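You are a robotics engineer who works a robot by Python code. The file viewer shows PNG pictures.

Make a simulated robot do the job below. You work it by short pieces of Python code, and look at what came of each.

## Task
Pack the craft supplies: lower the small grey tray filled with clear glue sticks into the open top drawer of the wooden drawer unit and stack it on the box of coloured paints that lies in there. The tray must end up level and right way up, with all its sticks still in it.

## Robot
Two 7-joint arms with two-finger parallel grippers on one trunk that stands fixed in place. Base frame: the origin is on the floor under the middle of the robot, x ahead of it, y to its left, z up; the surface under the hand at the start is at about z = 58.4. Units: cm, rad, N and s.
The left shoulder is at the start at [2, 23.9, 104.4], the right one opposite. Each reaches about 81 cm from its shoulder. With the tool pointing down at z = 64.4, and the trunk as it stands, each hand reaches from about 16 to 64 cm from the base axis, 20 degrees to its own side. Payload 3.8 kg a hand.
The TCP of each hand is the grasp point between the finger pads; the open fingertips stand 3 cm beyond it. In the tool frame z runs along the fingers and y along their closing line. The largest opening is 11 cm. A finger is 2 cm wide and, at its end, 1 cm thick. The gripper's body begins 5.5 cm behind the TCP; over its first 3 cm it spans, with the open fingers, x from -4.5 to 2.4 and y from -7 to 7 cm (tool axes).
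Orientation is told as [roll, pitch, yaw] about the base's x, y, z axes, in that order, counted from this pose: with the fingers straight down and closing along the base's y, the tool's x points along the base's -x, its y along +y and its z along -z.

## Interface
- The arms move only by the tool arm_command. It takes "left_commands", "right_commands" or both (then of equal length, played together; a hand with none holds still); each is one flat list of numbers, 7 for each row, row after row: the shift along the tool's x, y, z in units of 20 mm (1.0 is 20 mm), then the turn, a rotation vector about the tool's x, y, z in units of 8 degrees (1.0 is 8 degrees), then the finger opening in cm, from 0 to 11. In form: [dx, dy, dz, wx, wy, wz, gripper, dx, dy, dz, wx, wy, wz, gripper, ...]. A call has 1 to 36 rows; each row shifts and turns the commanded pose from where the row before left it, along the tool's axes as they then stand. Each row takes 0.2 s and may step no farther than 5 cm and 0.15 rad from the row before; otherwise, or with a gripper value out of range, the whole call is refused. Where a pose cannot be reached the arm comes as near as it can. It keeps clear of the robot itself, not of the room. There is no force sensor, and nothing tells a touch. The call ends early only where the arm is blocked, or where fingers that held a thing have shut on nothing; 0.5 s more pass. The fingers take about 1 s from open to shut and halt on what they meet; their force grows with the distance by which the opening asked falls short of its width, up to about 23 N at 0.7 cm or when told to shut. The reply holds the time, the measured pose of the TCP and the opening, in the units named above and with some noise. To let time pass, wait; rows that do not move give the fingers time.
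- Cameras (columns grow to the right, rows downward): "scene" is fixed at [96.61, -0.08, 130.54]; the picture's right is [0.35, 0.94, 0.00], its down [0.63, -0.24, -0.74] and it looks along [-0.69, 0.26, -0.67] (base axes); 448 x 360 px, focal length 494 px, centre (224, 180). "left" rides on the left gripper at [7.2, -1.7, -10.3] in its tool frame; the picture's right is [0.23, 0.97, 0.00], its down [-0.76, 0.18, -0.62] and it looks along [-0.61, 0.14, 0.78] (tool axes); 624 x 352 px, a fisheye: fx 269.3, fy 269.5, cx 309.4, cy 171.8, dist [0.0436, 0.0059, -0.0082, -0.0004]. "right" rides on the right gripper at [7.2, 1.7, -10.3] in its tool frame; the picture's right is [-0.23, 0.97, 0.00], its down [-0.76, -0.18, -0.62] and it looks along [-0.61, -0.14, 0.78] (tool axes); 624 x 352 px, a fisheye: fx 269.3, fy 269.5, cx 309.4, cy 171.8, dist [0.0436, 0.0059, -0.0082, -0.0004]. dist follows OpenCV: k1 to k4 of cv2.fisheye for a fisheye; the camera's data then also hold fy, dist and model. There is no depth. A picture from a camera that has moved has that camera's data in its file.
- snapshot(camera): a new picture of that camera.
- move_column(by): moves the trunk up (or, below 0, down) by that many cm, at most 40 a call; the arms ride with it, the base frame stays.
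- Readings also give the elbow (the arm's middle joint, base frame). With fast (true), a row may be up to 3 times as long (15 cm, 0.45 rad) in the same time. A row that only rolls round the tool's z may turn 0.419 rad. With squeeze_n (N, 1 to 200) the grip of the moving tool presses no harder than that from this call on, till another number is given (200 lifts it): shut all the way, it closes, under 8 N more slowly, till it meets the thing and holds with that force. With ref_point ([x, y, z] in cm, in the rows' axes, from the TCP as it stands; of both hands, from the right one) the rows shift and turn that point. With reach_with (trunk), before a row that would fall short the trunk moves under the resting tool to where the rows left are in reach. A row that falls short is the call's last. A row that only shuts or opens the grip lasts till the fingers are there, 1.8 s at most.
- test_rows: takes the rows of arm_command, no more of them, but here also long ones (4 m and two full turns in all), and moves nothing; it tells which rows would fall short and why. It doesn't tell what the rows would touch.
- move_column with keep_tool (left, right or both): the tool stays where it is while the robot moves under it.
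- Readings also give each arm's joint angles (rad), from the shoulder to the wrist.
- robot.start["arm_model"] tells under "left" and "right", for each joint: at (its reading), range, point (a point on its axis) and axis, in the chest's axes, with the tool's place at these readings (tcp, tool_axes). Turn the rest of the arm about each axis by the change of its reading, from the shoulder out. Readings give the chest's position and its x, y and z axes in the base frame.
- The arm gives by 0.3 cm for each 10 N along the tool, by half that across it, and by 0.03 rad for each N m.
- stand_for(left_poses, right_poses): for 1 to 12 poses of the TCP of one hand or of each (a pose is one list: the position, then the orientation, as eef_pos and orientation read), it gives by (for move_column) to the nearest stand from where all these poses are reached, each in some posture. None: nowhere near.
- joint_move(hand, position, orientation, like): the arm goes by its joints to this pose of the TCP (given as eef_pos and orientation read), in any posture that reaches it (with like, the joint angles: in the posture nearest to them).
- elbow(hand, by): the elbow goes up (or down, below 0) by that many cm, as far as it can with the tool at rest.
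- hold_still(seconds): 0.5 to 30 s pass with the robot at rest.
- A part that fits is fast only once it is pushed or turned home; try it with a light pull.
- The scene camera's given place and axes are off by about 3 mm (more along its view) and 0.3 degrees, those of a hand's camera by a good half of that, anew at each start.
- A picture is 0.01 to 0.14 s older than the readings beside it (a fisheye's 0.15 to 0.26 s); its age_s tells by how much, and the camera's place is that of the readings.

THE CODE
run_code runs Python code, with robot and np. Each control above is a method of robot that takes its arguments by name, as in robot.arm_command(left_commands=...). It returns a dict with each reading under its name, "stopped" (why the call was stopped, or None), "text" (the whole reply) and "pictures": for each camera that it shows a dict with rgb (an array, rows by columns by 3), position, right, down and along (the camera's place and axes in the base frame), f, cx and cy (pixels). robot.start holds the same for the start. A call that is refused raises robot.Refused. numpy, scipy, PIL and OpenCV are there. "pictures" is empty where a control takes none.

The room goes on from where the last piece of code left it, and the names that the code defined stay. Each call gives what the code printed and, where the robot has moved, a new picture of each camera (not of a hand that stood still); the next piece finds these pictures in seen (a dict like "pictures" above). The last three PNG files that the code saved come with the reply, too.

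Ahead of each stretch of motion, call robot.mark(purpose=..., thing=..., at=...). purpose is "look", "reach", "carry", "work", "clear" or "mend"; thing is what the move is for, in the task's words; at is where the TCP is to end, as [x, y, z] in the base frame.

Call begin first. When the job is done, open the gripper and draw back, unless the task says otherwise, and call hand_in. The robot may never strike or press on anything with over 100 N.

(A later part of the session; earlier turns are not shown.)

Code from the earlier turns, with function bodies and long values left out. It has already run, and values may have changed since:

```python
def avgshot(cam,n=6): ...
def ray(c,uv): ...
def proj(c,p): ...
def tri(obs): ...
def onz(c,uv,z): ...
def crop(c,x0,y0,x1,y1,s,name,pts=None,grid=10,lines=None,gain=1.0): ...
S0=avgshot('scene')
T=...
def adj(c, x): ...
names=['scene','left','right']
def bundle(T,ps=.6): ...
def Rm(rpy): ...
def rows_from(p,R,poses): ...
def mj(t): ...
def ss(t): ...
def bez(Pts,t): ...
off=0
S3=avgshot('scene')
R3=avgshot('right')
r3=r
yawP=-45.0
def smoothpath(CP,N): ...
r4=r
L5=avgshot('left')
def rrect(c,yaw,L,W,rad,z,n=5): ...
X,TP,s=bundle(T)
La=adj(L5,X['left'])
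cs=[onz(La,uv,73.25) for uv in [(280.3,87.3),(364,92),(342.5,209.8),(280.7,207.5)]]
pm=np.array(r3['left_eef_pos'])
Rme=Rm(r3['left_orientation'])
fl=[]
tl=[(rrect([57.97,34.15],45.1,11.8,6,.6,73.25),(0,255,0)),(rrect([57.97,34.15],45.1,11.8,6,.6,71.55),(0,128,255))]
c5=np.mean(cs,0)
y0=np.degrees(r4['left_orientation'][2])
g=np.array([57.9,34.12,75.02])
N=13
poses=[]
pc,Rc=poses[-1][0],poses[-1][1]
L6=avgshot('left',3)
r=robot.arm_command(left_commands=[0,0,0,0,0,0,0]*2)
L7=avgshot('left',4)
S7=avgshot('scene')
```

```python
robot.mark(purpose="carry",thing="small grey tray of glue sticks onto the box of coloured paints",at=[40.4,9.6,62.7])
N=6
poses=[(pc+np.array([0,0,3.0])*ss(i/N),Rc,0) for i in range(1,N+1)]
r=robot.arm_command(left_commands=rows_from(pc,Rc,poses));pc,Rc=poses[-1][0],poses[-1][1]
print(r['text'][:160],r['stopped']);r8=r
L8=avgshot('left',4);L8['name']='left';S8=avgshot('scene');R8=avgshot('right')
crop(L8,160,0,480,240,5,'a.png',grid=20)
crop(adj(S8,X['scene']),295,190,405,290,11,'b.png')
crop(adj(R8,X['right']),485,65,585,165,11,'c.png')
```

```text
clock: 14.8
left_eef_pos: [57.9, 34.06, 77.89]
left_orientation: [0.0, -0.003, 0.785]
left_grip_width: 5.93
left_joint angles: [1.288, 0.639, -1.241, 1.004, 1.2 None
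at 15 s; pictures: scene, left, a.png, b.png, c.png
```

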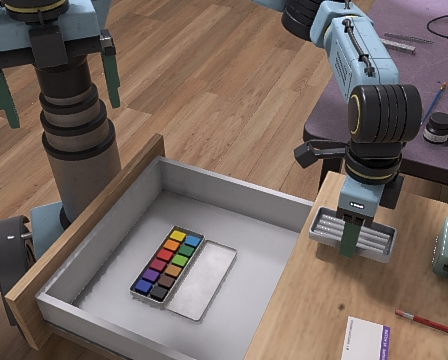

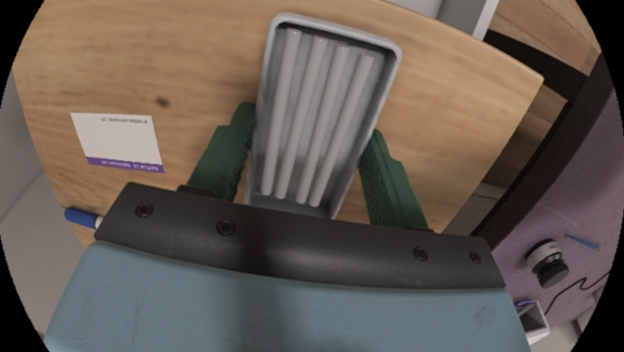

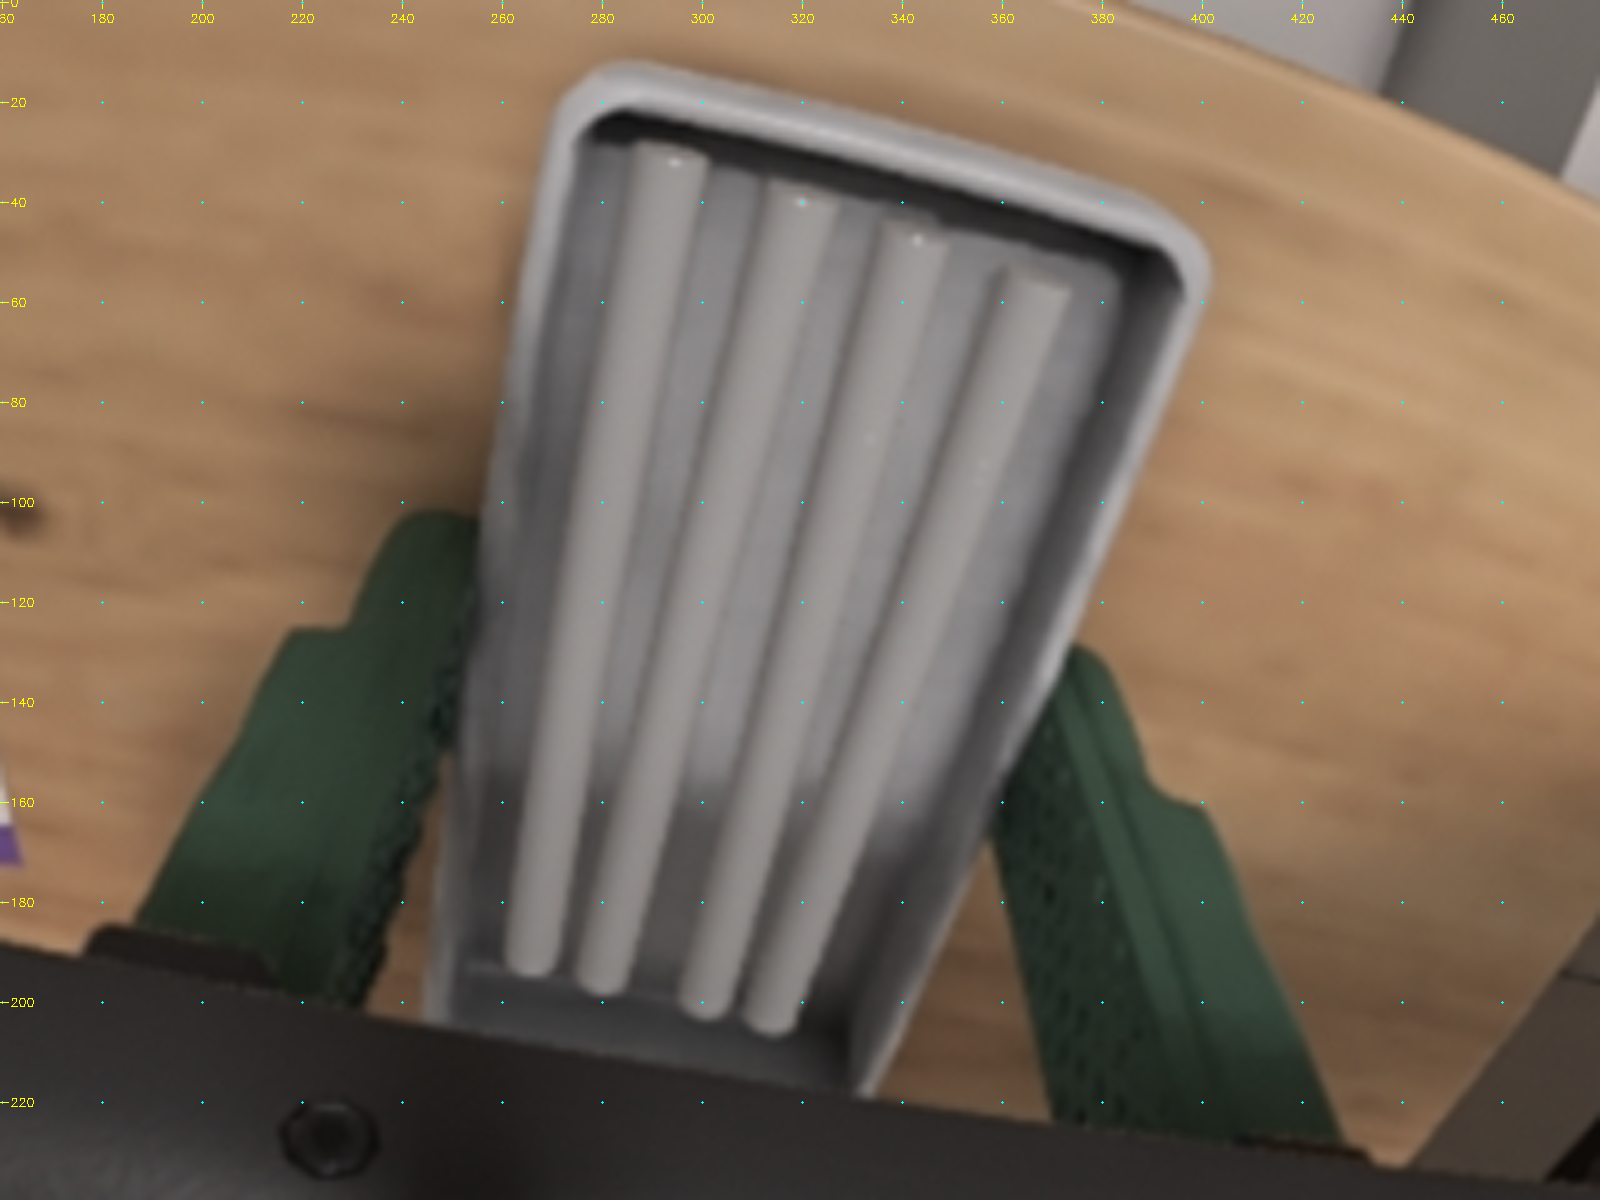

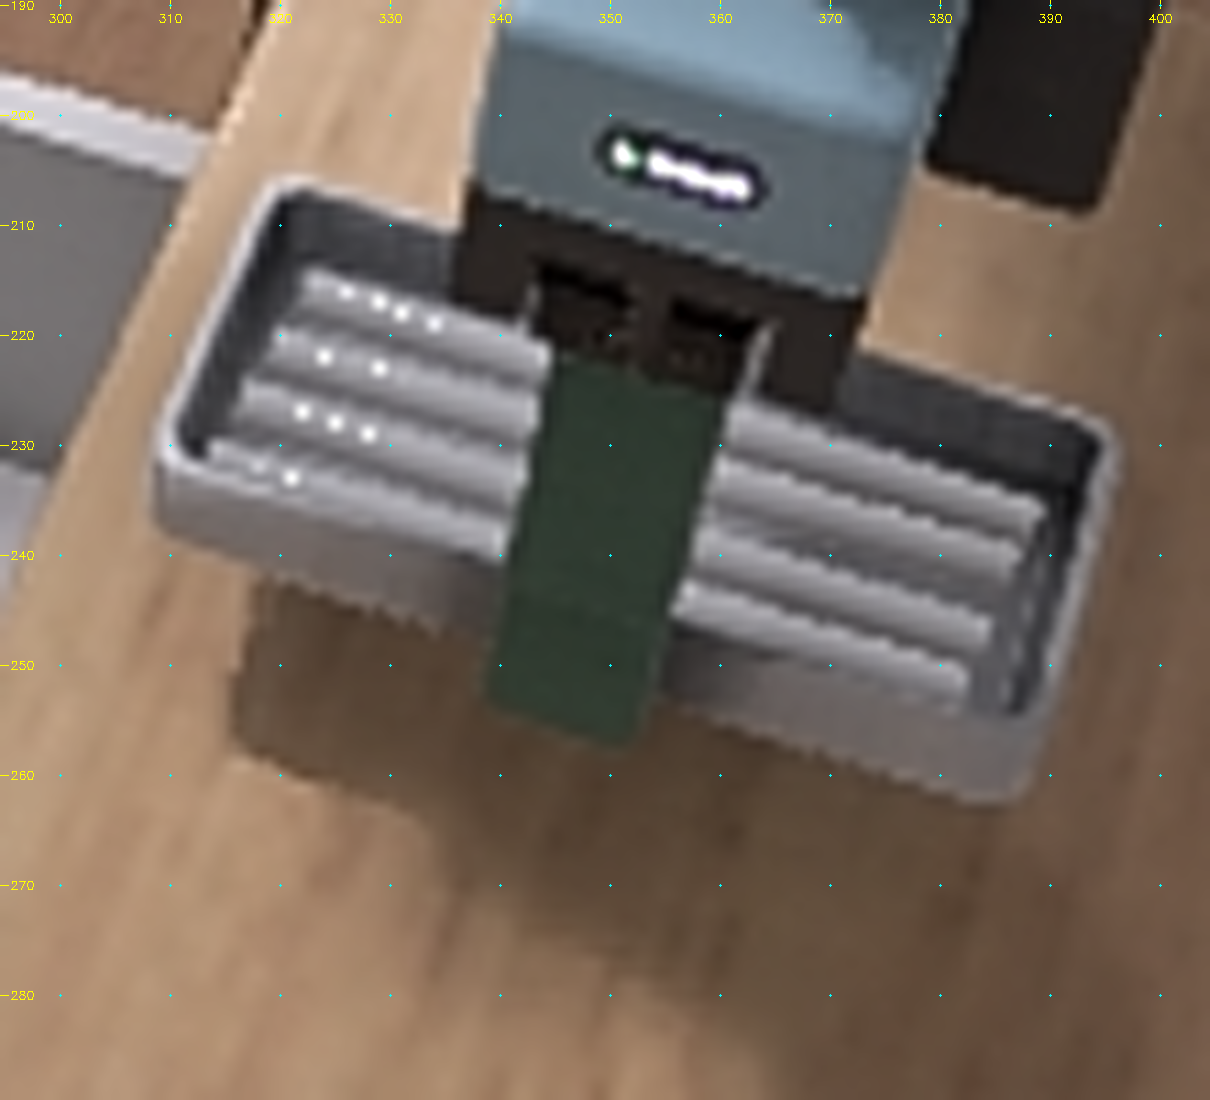

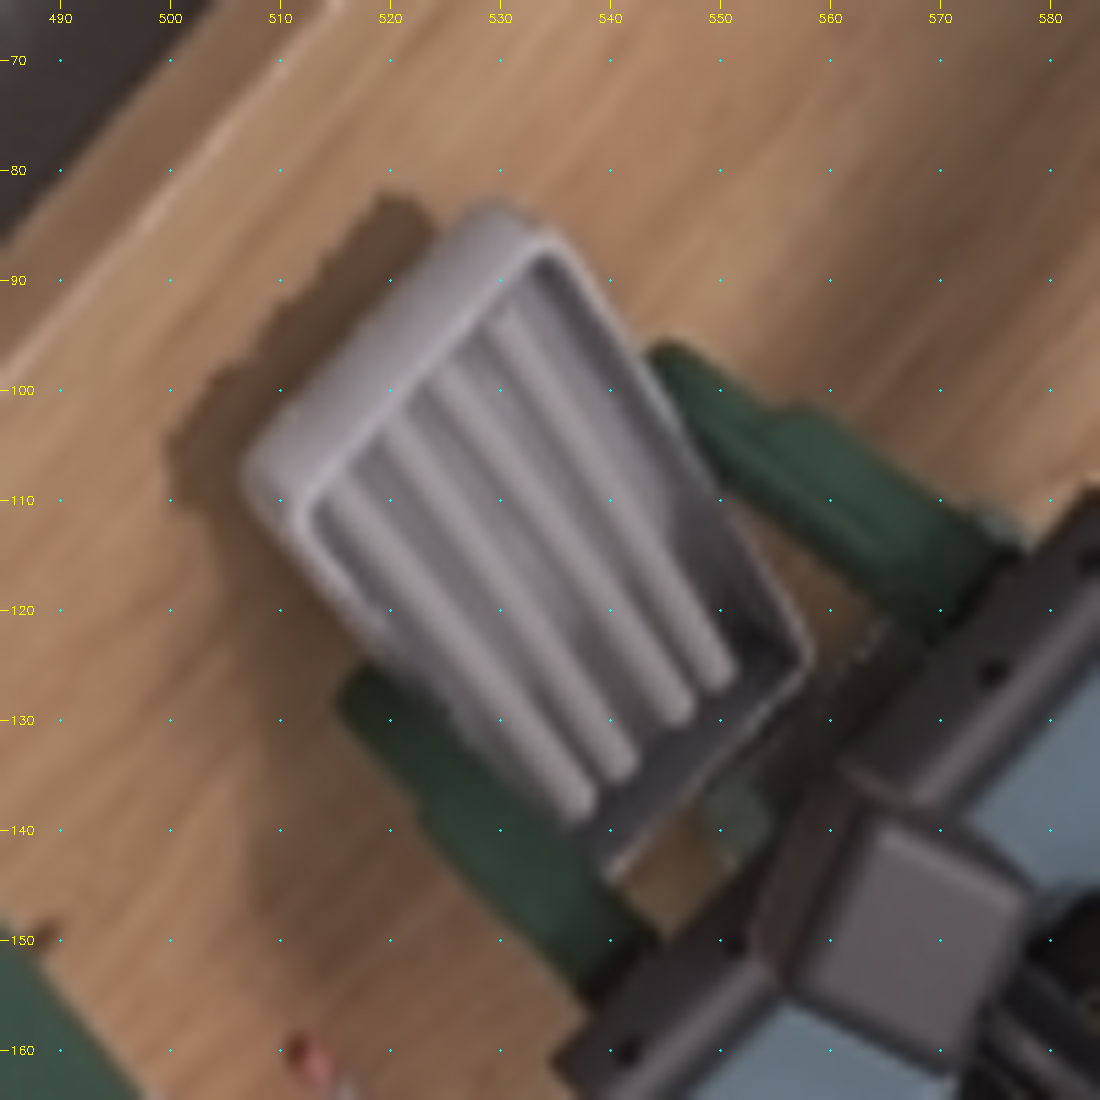

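```python
mid=np.array([44.6,14.2,67.5])
N=24
Q,u=smoothpath([pc,[53,27,79],[48.5,20,80],[46.3,16.3,76],mid],N)
poses=[(q,Rm([0,0,np.radians(45.1+(yawP-45.1)*ss((i+1)/N))]),0) for i,q in enumerate(Q)]
sv=(Q[:,0]+Q[:,1])/2**.5
print(np.c_[sv,Q[:,2]-75.05].round(1).tolist())
assert (Q[sv>49.5,2]>77).all()
rows3=rows_from(pc,Rc,poses)
t=robot.test_rows(left_commands=rows3)['text'];print(t)
assert t.startswith('every')
r=robot.arm_command(left_commands=rows3);pc,Rc=poses[-1][0],poses[-1][1]
print(r['text']);r9=r
L9=avgshot('left');L9['name']='left';S9=avgshot('scene');S9['name']='scene';R9=avgshot('right');R9['name']='right'
crop(L9,100,0,420,240,5,'a.png',grid=20)
crop(S9,110,190,280,340,7,'b.png')
crop(R9,300,0,480,120,8,'c.png')
```

```text
[[64.9, 3.0], [64.5, 3.0], [63.8, 3.1], [62.9, 3.2], [61.8, 3.3], [60.6, 3.5], [59.1, 3.6], [57.6, 3.6], [55.9, 3.7], [54.2, 3.6], [52.5, 3.4], [50.7, 3.0], [49.0, 2.4], [47.4, 1.5], [46.1, 0.5], [44.9, -0.8], [44.0, -2.0], [43.3, -3.3], [42.7, -4.5], [42.3, -5.5], [42.0, -6.3], [41.8, -7.0], [41.6, -7.4], [41.6, -7.5]]
every row is in reach
clock: 20.0
left_eef_pos: [44.55, 14.06, 67.56]
left_orientation: [-0.001, -0.003, -0.789]
left_grip_width: 5.93
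left_joint angles: [1.117, 0.56, -1.487, 1.618, 1.178, -1.429, 0.281]
left_elbow: [28.35, 38.48, 91.92]
right_eef_pos: [42.24, -0.89, 98.47]
right_orientation: [0.0, 0.001, 0.001]
right_grip_width: 11.0
right_joint angles: [1.644, 0.211, -1.251, 1.569, -1.496, 1.904, -1.761]
right_elbow: [33.99, -27.85, 107.67]
left joints allow a turn about the tool's z of: [3.316, -3.316]
trunk travel left (down, up): [-13.9, 43.1]
chest position: [-0.04, -0.01, 104.21]
chest axes: [[1.0, 0.0, 0.0], [0.0, 1.0, 0.0], [0.0, 0.0, 1.0]]
at 20 s; pictures: scene, left, a.png, b.png, c.png
```

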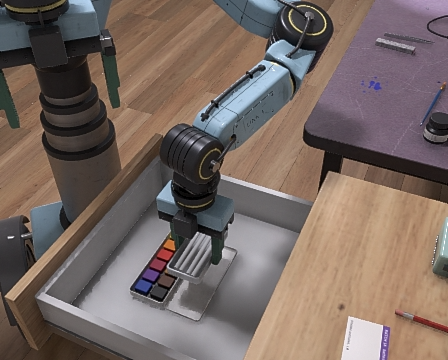

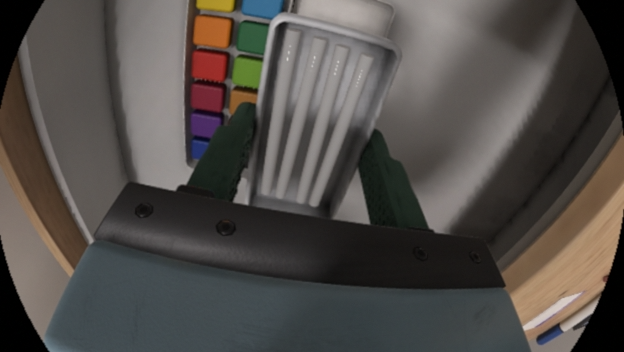

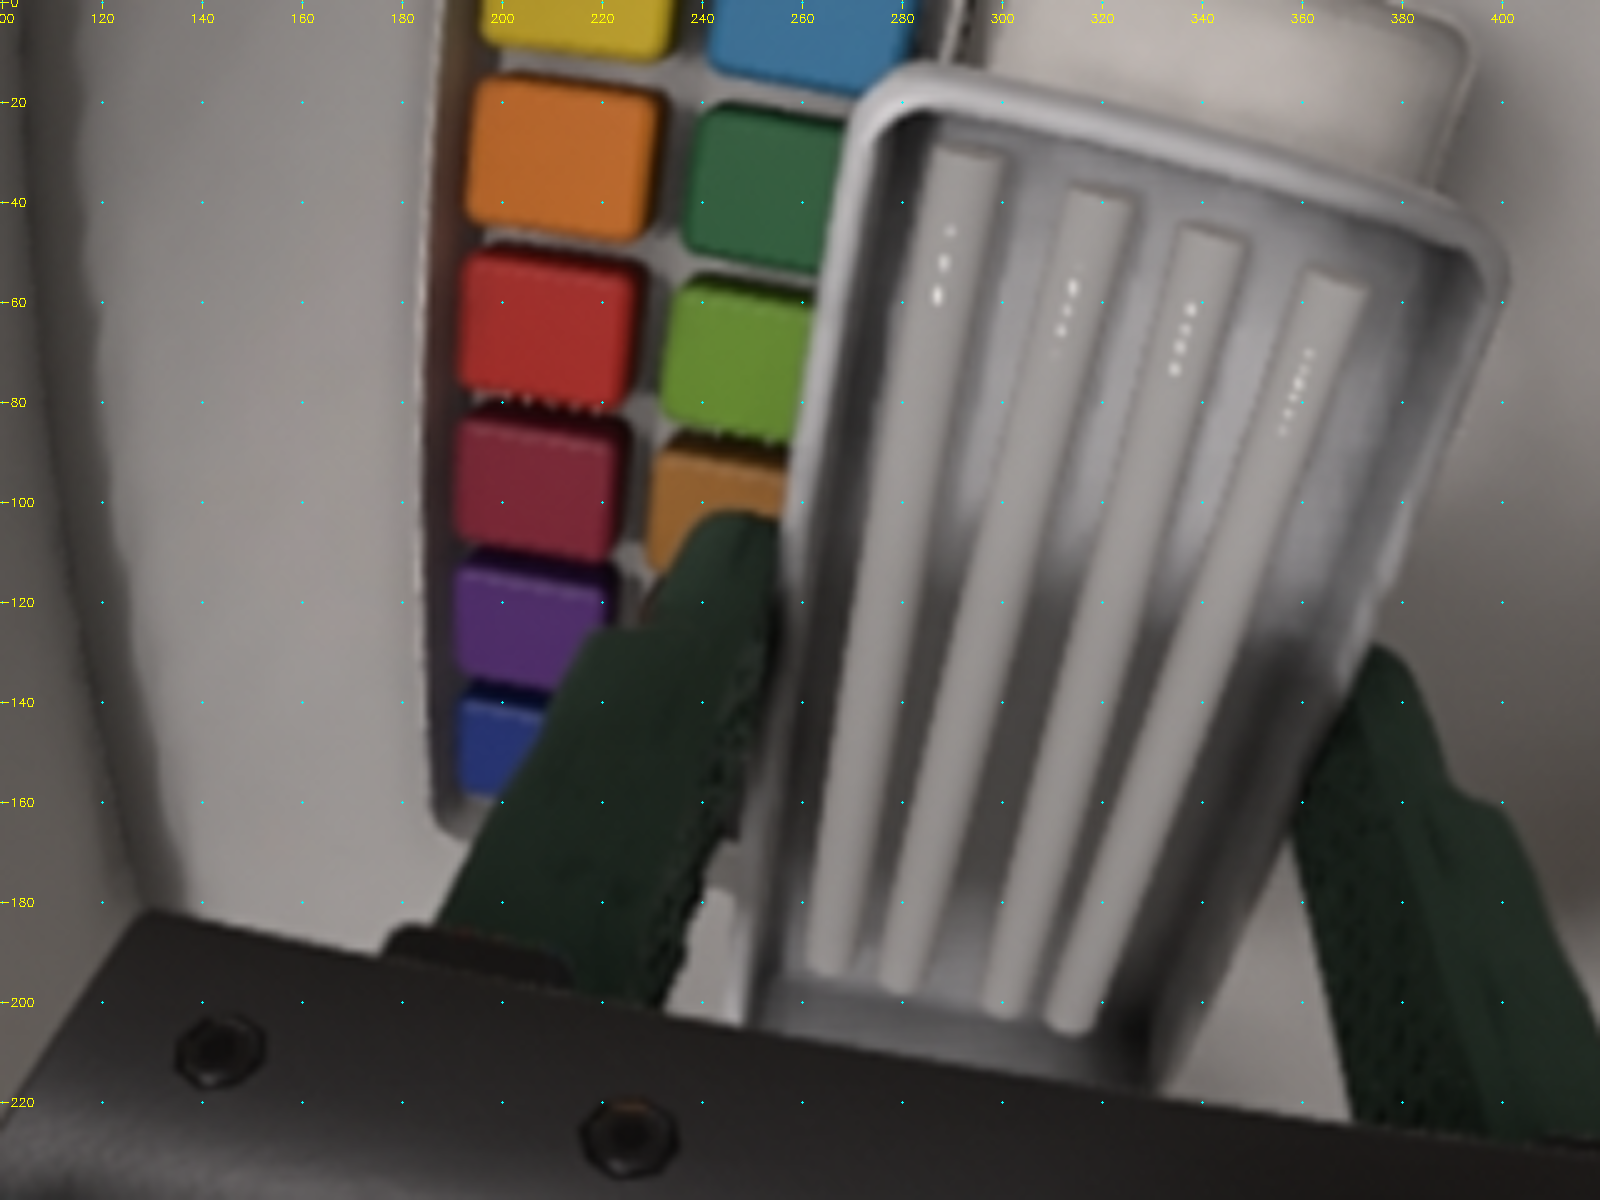

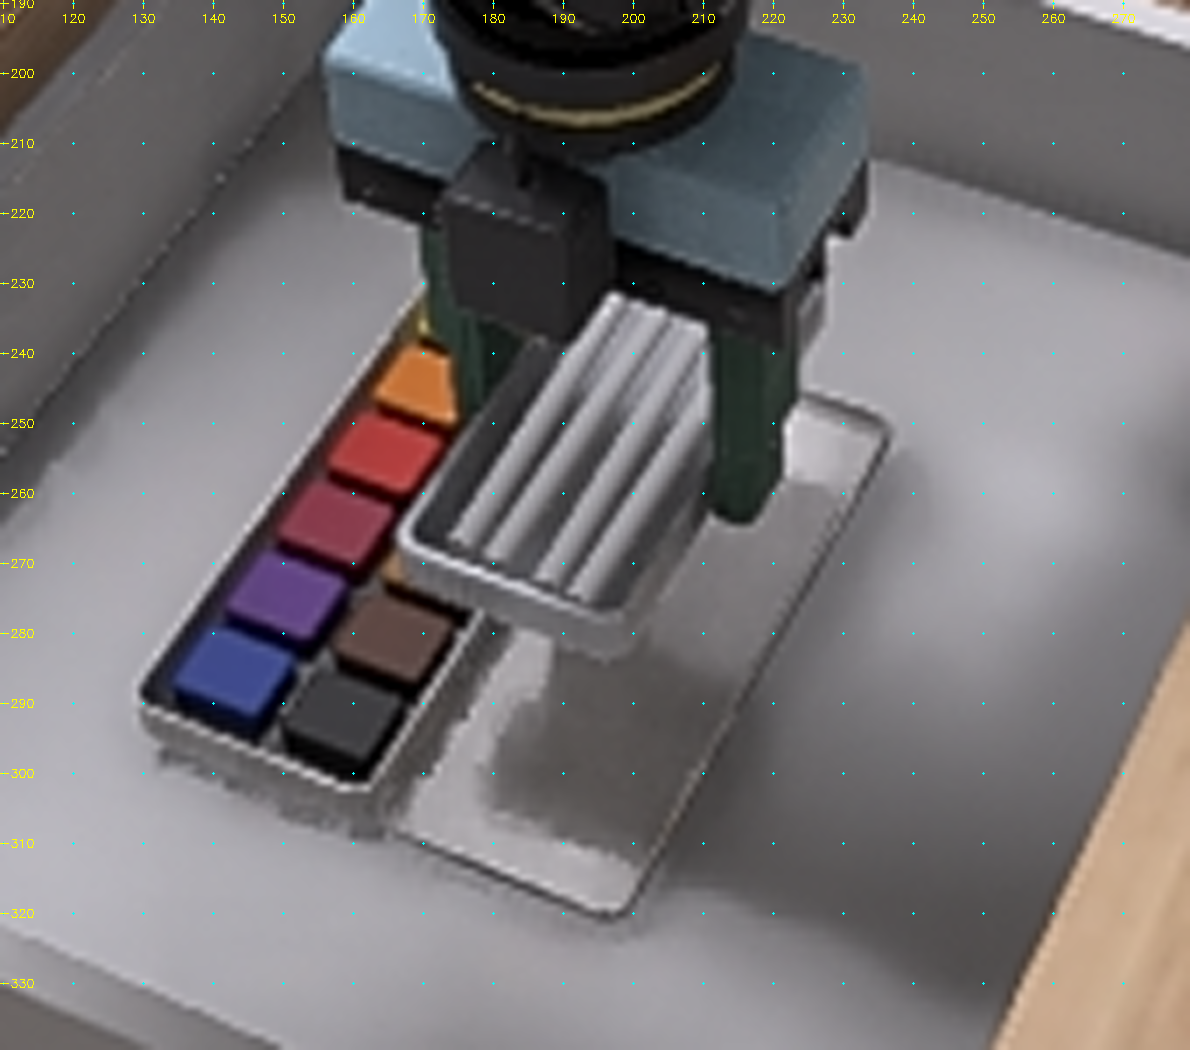

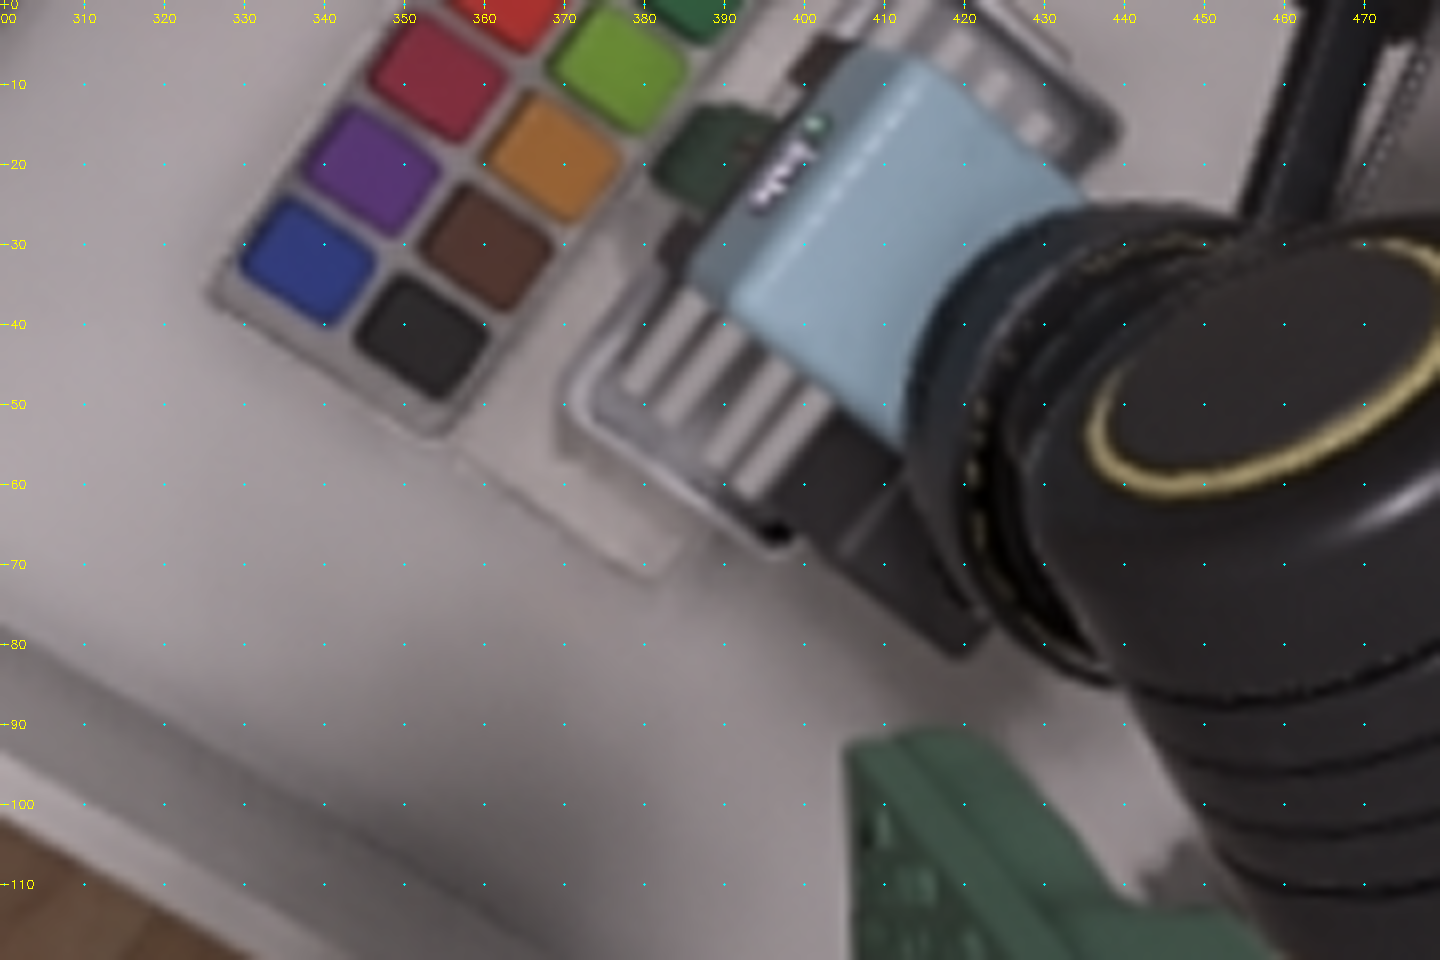

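```python
T['orange']=[(S0,(171.2,244.7)),(L9,(212,31.5))]
T['red']=[(S0,(164.6,254.5)),(L9,(208.7,66))]
T['crimson'].append((L9,(206.8,98)));T['purple'].append((L9,(205.5,125.7)));T['lgreen'].append((L9,(251,73)))
T['lid2'].append((L9,(391.8,6.2)));T['bx1'].append((L9,(187.3,165.3)))
for i,(a,b,c) in enumerate(zip([(175,266.5),(180,269),(187.3,272),(192,274)],[(378.7,48.3),(382.8,51.8),(389,57),(393.2,61)],[(266,191.5),(280,195.3),(300.3,200.5),(314,203.7)])):
    T[f'st{i}']=[(S9,a),(R9,b),(L9,c)]
T['h1']=[(S9,(166,267.5)),(R9,(370.5,50))];T['h2']=[(S9,(197,277.8)),(R9,(397,69))];T['h3']=[(L9,(399.5,48)),(R9,(439.7,16))]
X,TP,s=bundle(T);print(s.cost)
for n in names:print(n,X[n][:3],np.degrees(X[n][3:]))
st=lambda p:np.array([(p[0]+p[1])/2**.5,(p[0]-p[1])/2**.5,p[2]])
for k in TP:print(k,st(TP[k]),[np.round(proj(adj(c,X[c['name']]),TP[k])-np.array(uv)-off,1).tolist() for c,uv in T[k]])
print('tcp',st(r9['left_eef_pos']))
La=adj(L9,X['left']);Sa=adj(S0,X['scene'])
for z in (59.2,59.4,59.6,59.8):
    print(z,'L',[st(onz(La,uv,z))[:2].round(2).tolist() for uv in [(188,0),(185,40),(183.8,80),(184.0,120),(185.6,158),(290,5)]])
    print(z,'S',[st(onz(Sa,uv,z))[:2].round(2).tolist() for uv in [(170,230),(149.8,259),(131,286),(202,240),(184.5,267),(165,298.5)]])
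crop(L9,170,0,310,180,8,'a.png',grid=10,gain=1.4)
```

```text
25.124933981948047
scene [ 0.02  0.09 -0.16] [-0.34 -0.38  0.11]
left [-0.01 -0.03 -0.12] [-0.11  0.18  0.05]
right [0.14 0.15 0.3 ] [-0.17  0.04  0.12]
A [59.25 14.29 73.31] [[-0.4, 0.7], [-0.5, 0.5], [-0.9, 0.2], [0.8, 0.3]]
B [70.78 14.13 73.36] [[-0.3, -0.2], [0.4, -0.1], [-0.1, -0.1], [-0.3, 0.1]]
C [70.84 19.9  73.44] [[0.1, -0.2], [0.3, -0.3], [0.2, 0.1], [-0.3, -0.1]]
D [59.37 19.84 73.34] [[0.2, 0.0], [0.2, -0.2], [-0.1, -0.1]]
knot [66.67 27.1  71.88] [[-0.1, -0.1], [0.4, 0.2], [0.1, -0.1], [0.0, 0.6], [-0.1, -0.2]]
corner [57.39 -0.05 71.45] [[0.4, 0.1], [-0.3, 0.2], [0.1, -0.6]]
blue [33.97 28.3  59.39] [[-0.6, -0.3], [0.6, 0.5], [0.0, -0.1]]
black [37.07 28.28 59.28] [[-0.2, -0.1], [0.2, 0.4], [-0.0, -0.2]]
brown [37.09 25.78 59.34] [[-0.3, -0.2], [0.4, 0.5], [-0.1, -0.1]]
ochre [37.11 23.27 59.4 ] [[-0.4, -0.2], [0.4, 0.4], [-0.0, -0.1]]
purple [33.98 25.8  59.38] [[-0.5, -0.1], [0.2, -0.2], [0.2, 0.0]]
crimson [34.02 23.3  59.39] [[-0.3, -0.0], [0.1, 0.0], [0.1, -0.0]]
lgreen [37.18 20.76 59.34] [[-0.1, 0.1], [0.3, 0.1], [-0.1, -0.0]]
bx1 [32.31 30.15 59.62] [[-0.5, -0.5], [-0.3, 0.3], [0.2, -0.7], [0.5, 0.1]]
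bx2 [38.76 30.07 59.43] [[-0.1, 0.0], [0.1, -0.2], [0.0, 0.2]]
lid1 [45.54 30.06 58.36] [[0.5, 0.3], [0.3, 0.2], [-0.7, -0.9]]
lid2 [45.63 13.89 58.55] [[0.3, 0.7], [0.1, 0.2], [-1.0, -0.7], [0.2, -0.2]]
drawer_nr [23.34 40.64 66.18] [[0.3, 0.3], [0.0, -0.2], [-0.7, -0.1]]
topcorner2 [67.95 28.12 71.84] [[0.2, -0.1], [0.4, 0.2], [-0.1, -0.2], [-0.0, -0.1]]
pencil [73.55 25.06 72.19] [[0.1, -0.1], [-0.0, 0.5], [-0.4, -0.6]]
orange [34.07 18.2  59.33] [[0.2, 0.1], [-0.1, 0.0]]
red [34.03 20.74 59.34] [[-0.1, -0.1], [0.1, -0.0]]
st0 [39.81 26.21 65.26] [[0.5, 0.2], [0.2, 0.0], [-0.2, 0.0]]
st1 [40.75 26.31 65.27] [[0.2, 0.0], [0.2, 0.3], [-0.2, -0.1]]
st2 [42.12 26.39 65.35] [[0.1, -0.1], [0.1, 0.4], [-0.1, -0.1]]
st3 [43.06 26.46 65.38] [[0.3, 0.1], [-0.0, -0.0], [-0.1, 0.0]]
h1 [38.69 27.23 65.69] [[0.2, -0.1], [-0.3, 0.0]]
h2 [44.28 27.13 65.89] [[0.0, -0.0], [-0.0, 0.0]]
h3 [44.59 15.7  65.4 ] [[-0.1, -0.0], [0.2, 0.2]]
tcp [41.44 21.56 67.56]
59.2 L [[32.08, 16.2], [32.05, 19.07], [32.03, 22.18], [32.0, 25.71], [31.97, 29.69], [38.98, 15.6]]
59.2 S [[31.96, 14.97], [32.05, 22.67], [32.13, 29.12], [38.7, 14.69], [38.67, 21.67], [38.77, 28.91]]
59.4 L [[32.16, 16.18], [32.13, 19.01], [32.11, 22.09], [32.08, 25.59], [32.05, 29.52], [38.99, 15.58]]
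59.4 S [[32.06, 15.12], [32.15, 22.8], [32.23, 29.23], [38.79, 14.84], [38.75, 21.8], [38.85, 29.02]]
59.6 L [[32.24, 16.16], [32.21, 18.96], [32.2, 22.01], [32.17, 25.46], [32.13, 29.35], [39.0, 15.56]]
59.6 S [[32.16, 15.27], [32.25, 22.93], [32.33, 29.34], [38.87, 15.0], [38.83, 21.93], [38.93, 29.13]]
59.8 L [[32.33, 16.14], [32.3, 18.91], [32.28, 21.92], [32.25, 25.34], [32.22, 29.18], [39.01, 15.55]]
59.8 S [[32.26, 15.42], [32.35, 23.05], [32.43, 29.45], [38.95, 15.15], [38.92, 22.06], [39.02, 29.24]]
at 20 s; pictures: a.png
```

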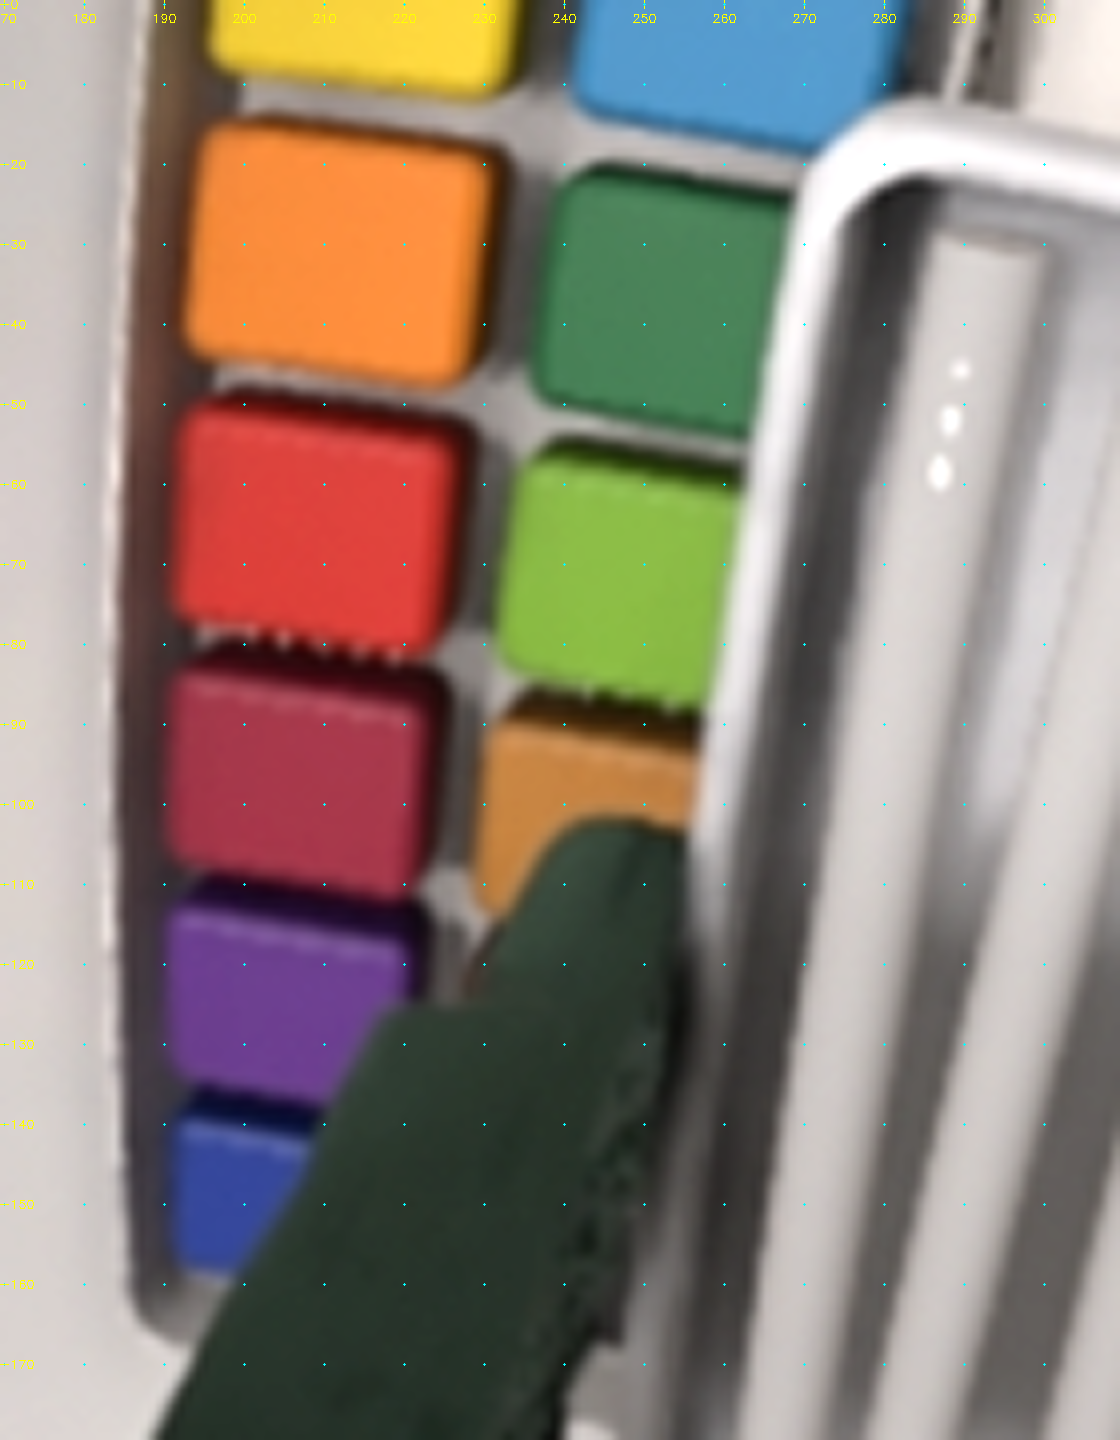

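```python
le=[st(onz(La,uv,65.8)) for uv in [(268,30),(262,70),(245,200)]];re=[st(onz(La,uv,65.8)) for uv in [(399.5,66),(385,102),(338,214)]]
print(np.array(le),np.array(re))
xy=lambda s_,t_,z:np.array([(s_+t_)/2**.5,(s_-t_)/2**.5,z])
hov=xy(35.58,22.0,63.6)
N=11
Q,u=smoothpath([pc,xy(39.5,21.7,65.3),xy(35.7,22,65.3),hov],N)
poses=[(q,Rm([0,0,np.radians(yawP-0.3*ss((i+1)/N))]),0) for i,q in enumerate(Q)]
robot.mark(purpose="carry",thing="small grey tray of glue sticks onto the box of coloured paints",at=[40.7,9.6,62.65])
r=robot.arm_command(left_commands=rows_from(pc,Rc,poses));pc,Rc=poses[-1][0],poses[-1][1]
print(r['text'][:160],r['stopped'],st(r['left_eef_pos']));r10=r
L10=avgshot('left');L10['name']='left';S10=avgshot('scene');S10['name']='scene';R10=avgshot('right');R10['name']='right'
crop(L10,180,0,460,240,5,'a.png',grid=20,gain=1.3)
crop(S10,115,220,225,320,11,'b.png')
crop(R10,305,0,405,75,12,'c.png')
```

```text
[[38.58 16.31 65.8 ]
 [38.61 18.2  65.8 ]
 [38.58 26.75 65.8 ]] [[44.75 16.46 65.8 ]
 [44.73 18.4  65.8 ]
 [44.76 26.65 65.8 ]]
clock: 22.5
left_eef_pos: [40.74, 9.63, 63.64]
left_orientation: [-0.001, -0.002, -0.787]
left_grip_width: 5.93
left_joint angles: [1.047, 0.473, -1.553, 1.648, None [35.62 22.   63.64]
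at 23 s; pictures: scene, left, a.png, b.png, c.png
```

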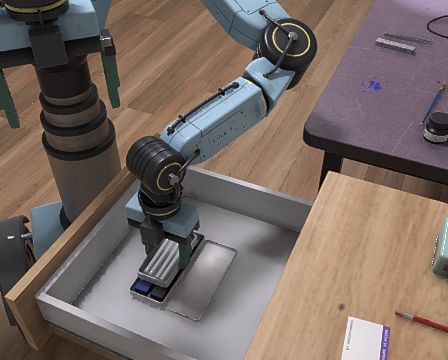

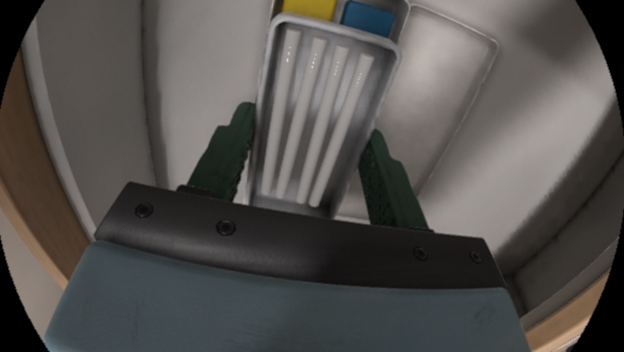

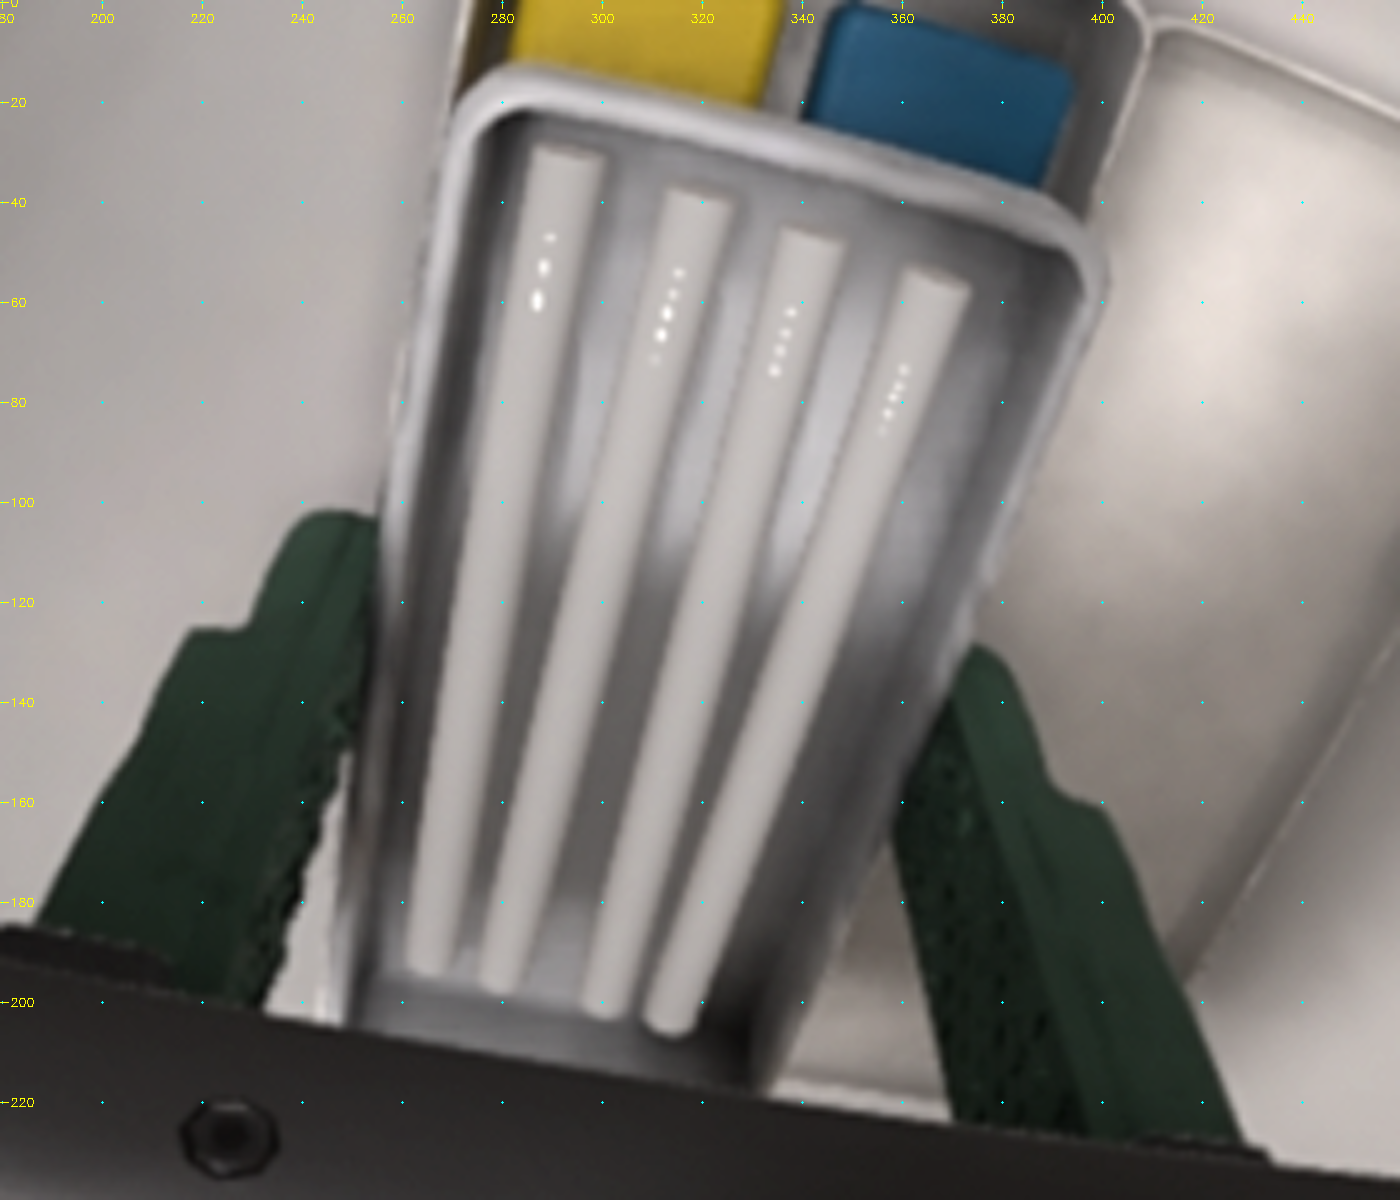

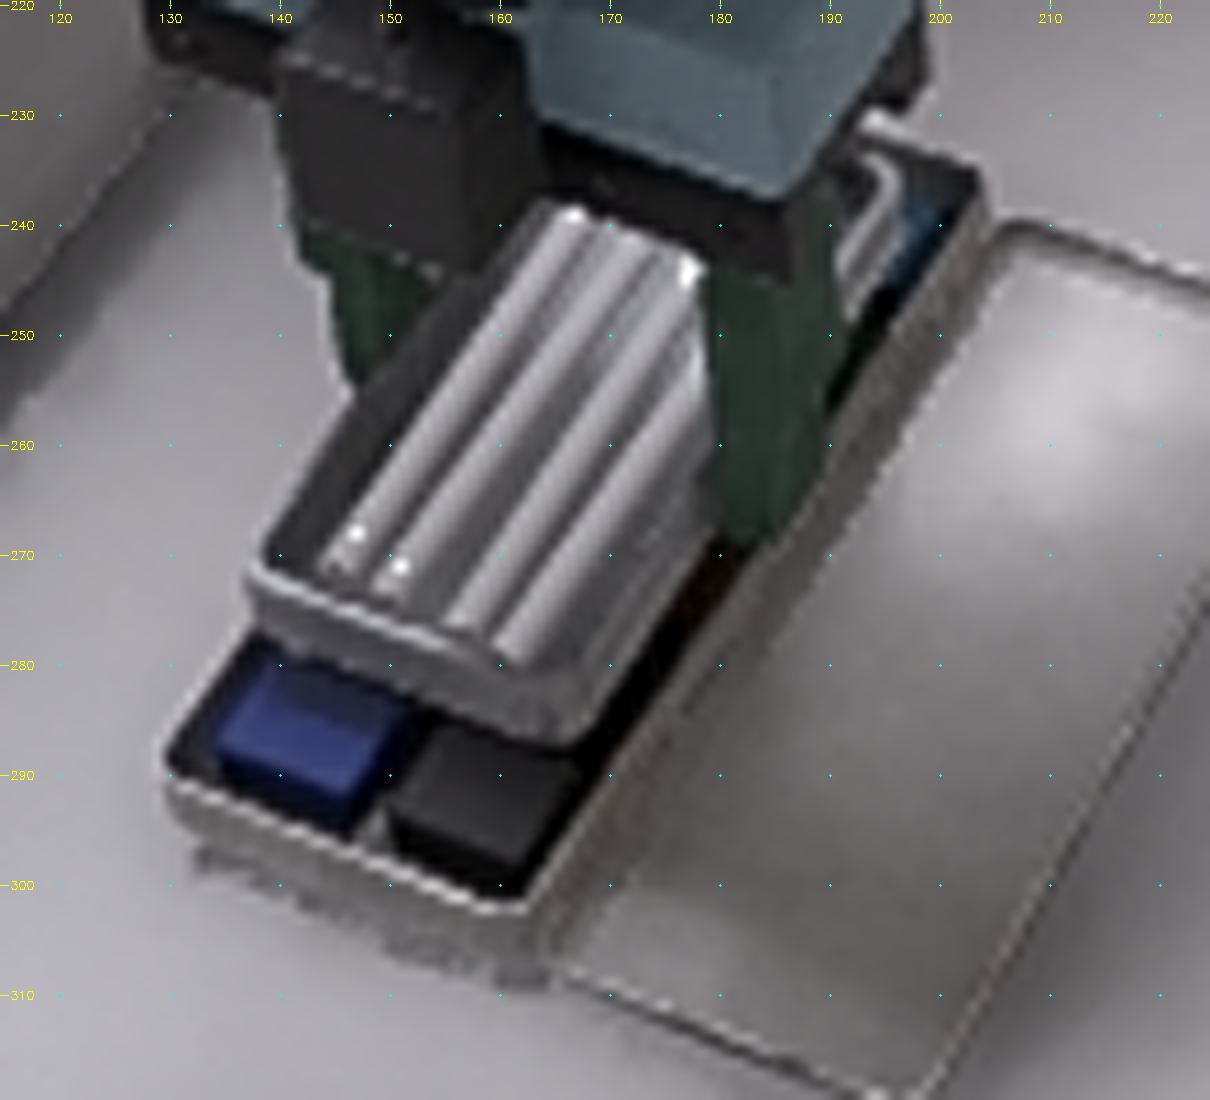

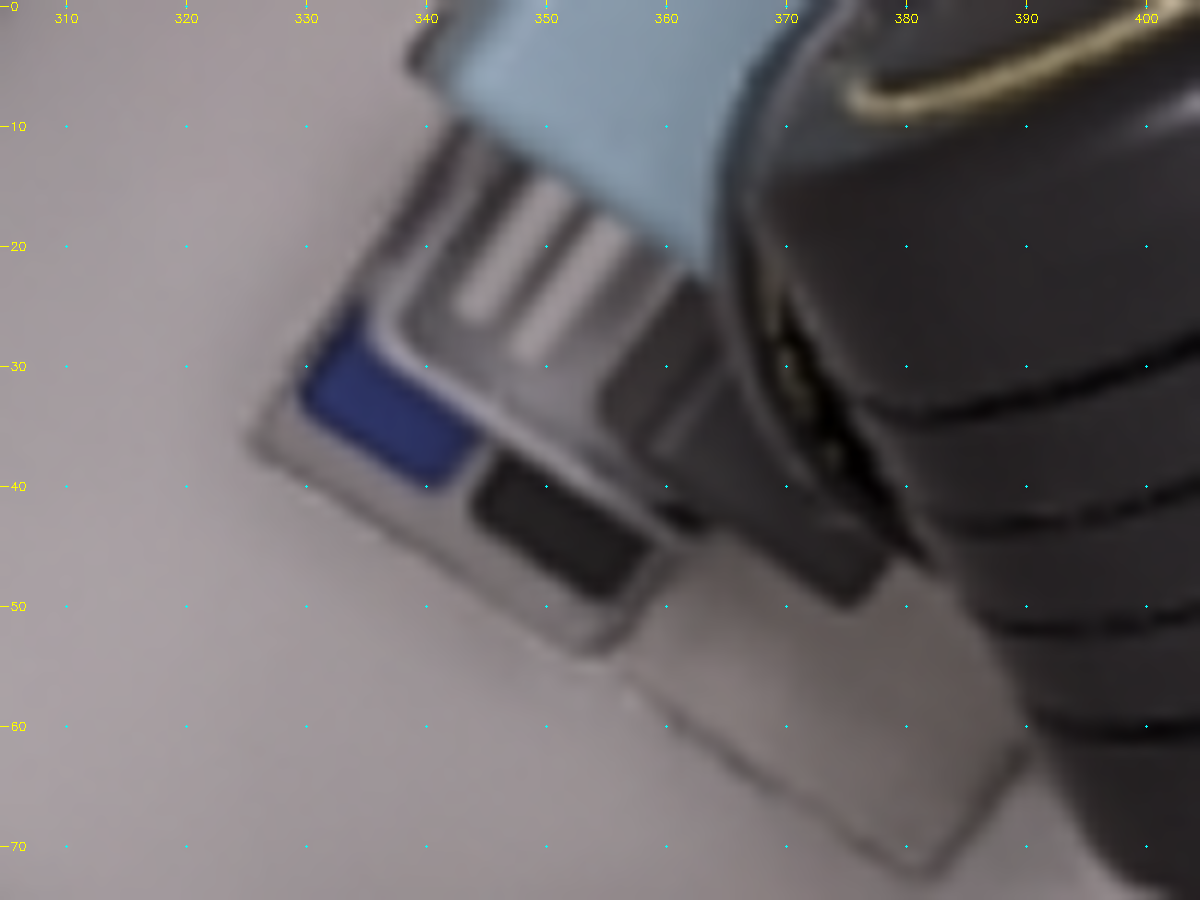

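```python
La=adj(L10,X['left']);Ra=adj(R10,X['right']);Sa=adj(S10,X['scene'])
print('cam',st(La['position']))
for z in (61.9,62.1):
    print('tray',z,[st(onz(La,uv,z))[:2].round(2).tolist() for uv in [(268,30),(262,70),(246,200),(399.5,66),(385,102),(338,214)]])
for z in (59.4,59.6):
    print('rim',z,[st(onz(La,uv,z))[:2].round(2).tolist() for uv in [(272.5,5),(258.7,80),(243.5,199),(406.5,17),(399,38)]])
for z in (59.2,59.4,59.6):
    print('pans',z,[st(onz(La,uv,z))[:2].round(2).tolist() for uv in [(282,6),(334,12),(343,14),(391,27)]])
print('R tray',[st(onz(Ra,uv,61.9)).round(2) for uv in [(335,27),(361.7,45.5),(341,16)]])
print('R box',[st(onz(Ra,uv,59.5)).round(2) for uv in [(325,36),(354.3,55)]])
print('tri',st(tri([(Ra,(335,27)),(Sa,(136.8,272))])[0]),st(tri([(Ra,(361.7,45.5)),(Sa,(166.3,282))])[0]), st(tri([(La,(399.5,48)),(Sa,(196,234.3))])[0]))
cc=xy(35.7,21.9,0);bc=xy(35.56,22.0,0)
ls=[(rrect(cc,-45.1,11.8,6.05,.6,61.9),(0,255,0)),(rrect(cc,-45.1,11.5,5.75,.6,60.3),(0,128,255)),(rrect(bc,-45.45,16.5,6.75,.5,59.55),(255,0,0))]
crop(Sa,115,220,225,320,11,'b.png',lines=ls,grid=0,gain=1.3)
crop(Ra,305,0,405,75,12,'c.png',lines=ls,grid=0,gain=1.3)
crop(La,180,0,460,240,5,'a.png',lines=ls,grid=0,gain=1.3)
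```

```text
cam [33.87 14.64 73.96]
tray 61.9 [[32.6, 16.84], [32.64, 18.72], [32.69, 27.2], [38.76, 16.98], [38.74, 18.92], [38.78, 27.11]]
tray 62.1 [[32.62, 16.8], [32.66, 18.65], [32.71, 26.99], [38.68, 16.94], [38.66, 18.84], [38.7, 26.91]]
rim 59.4 [[32.33, 15.96], [32.29, 20.18], [32.24, 29.74], [39.17, 14.75], [39.17, 15.97]]
rim 59.6 [[32.35, 15.94], [32.31, 20.11], [32.26, 29.53], [39.1, 14.75], [39.1, 15.95]]
pans 59.2 [[32.8, 15.94], [35.46, 15.65], [35.93, 15.63], [38.6, 15.55]]
pans 59.4 [[32.81, 15.92], [35.43, 15.63], [35.91, 15.61], [38.54, 15.54]]
pans 59.6 [[32.83, 15.9], [35.41, 15.62], [35.88, 15.6], [38.48, 15.52]]
R tray [array([32.55, 27.6 , 61.9 ]), array([38.15, 27.7 , 61.9 ]), array([32.34, 25.5 , 61.9 ])]
R box [array([32.35, 30.1 , 59.5 ]), array([38.74, 30.1 , 59.5 ])]
tri [32.64 27.59 61.58] [38.31 27.57 61.81] [38.33 16.14 62.16]
at 23 s; pictures: b.png, c.png, a.png
```

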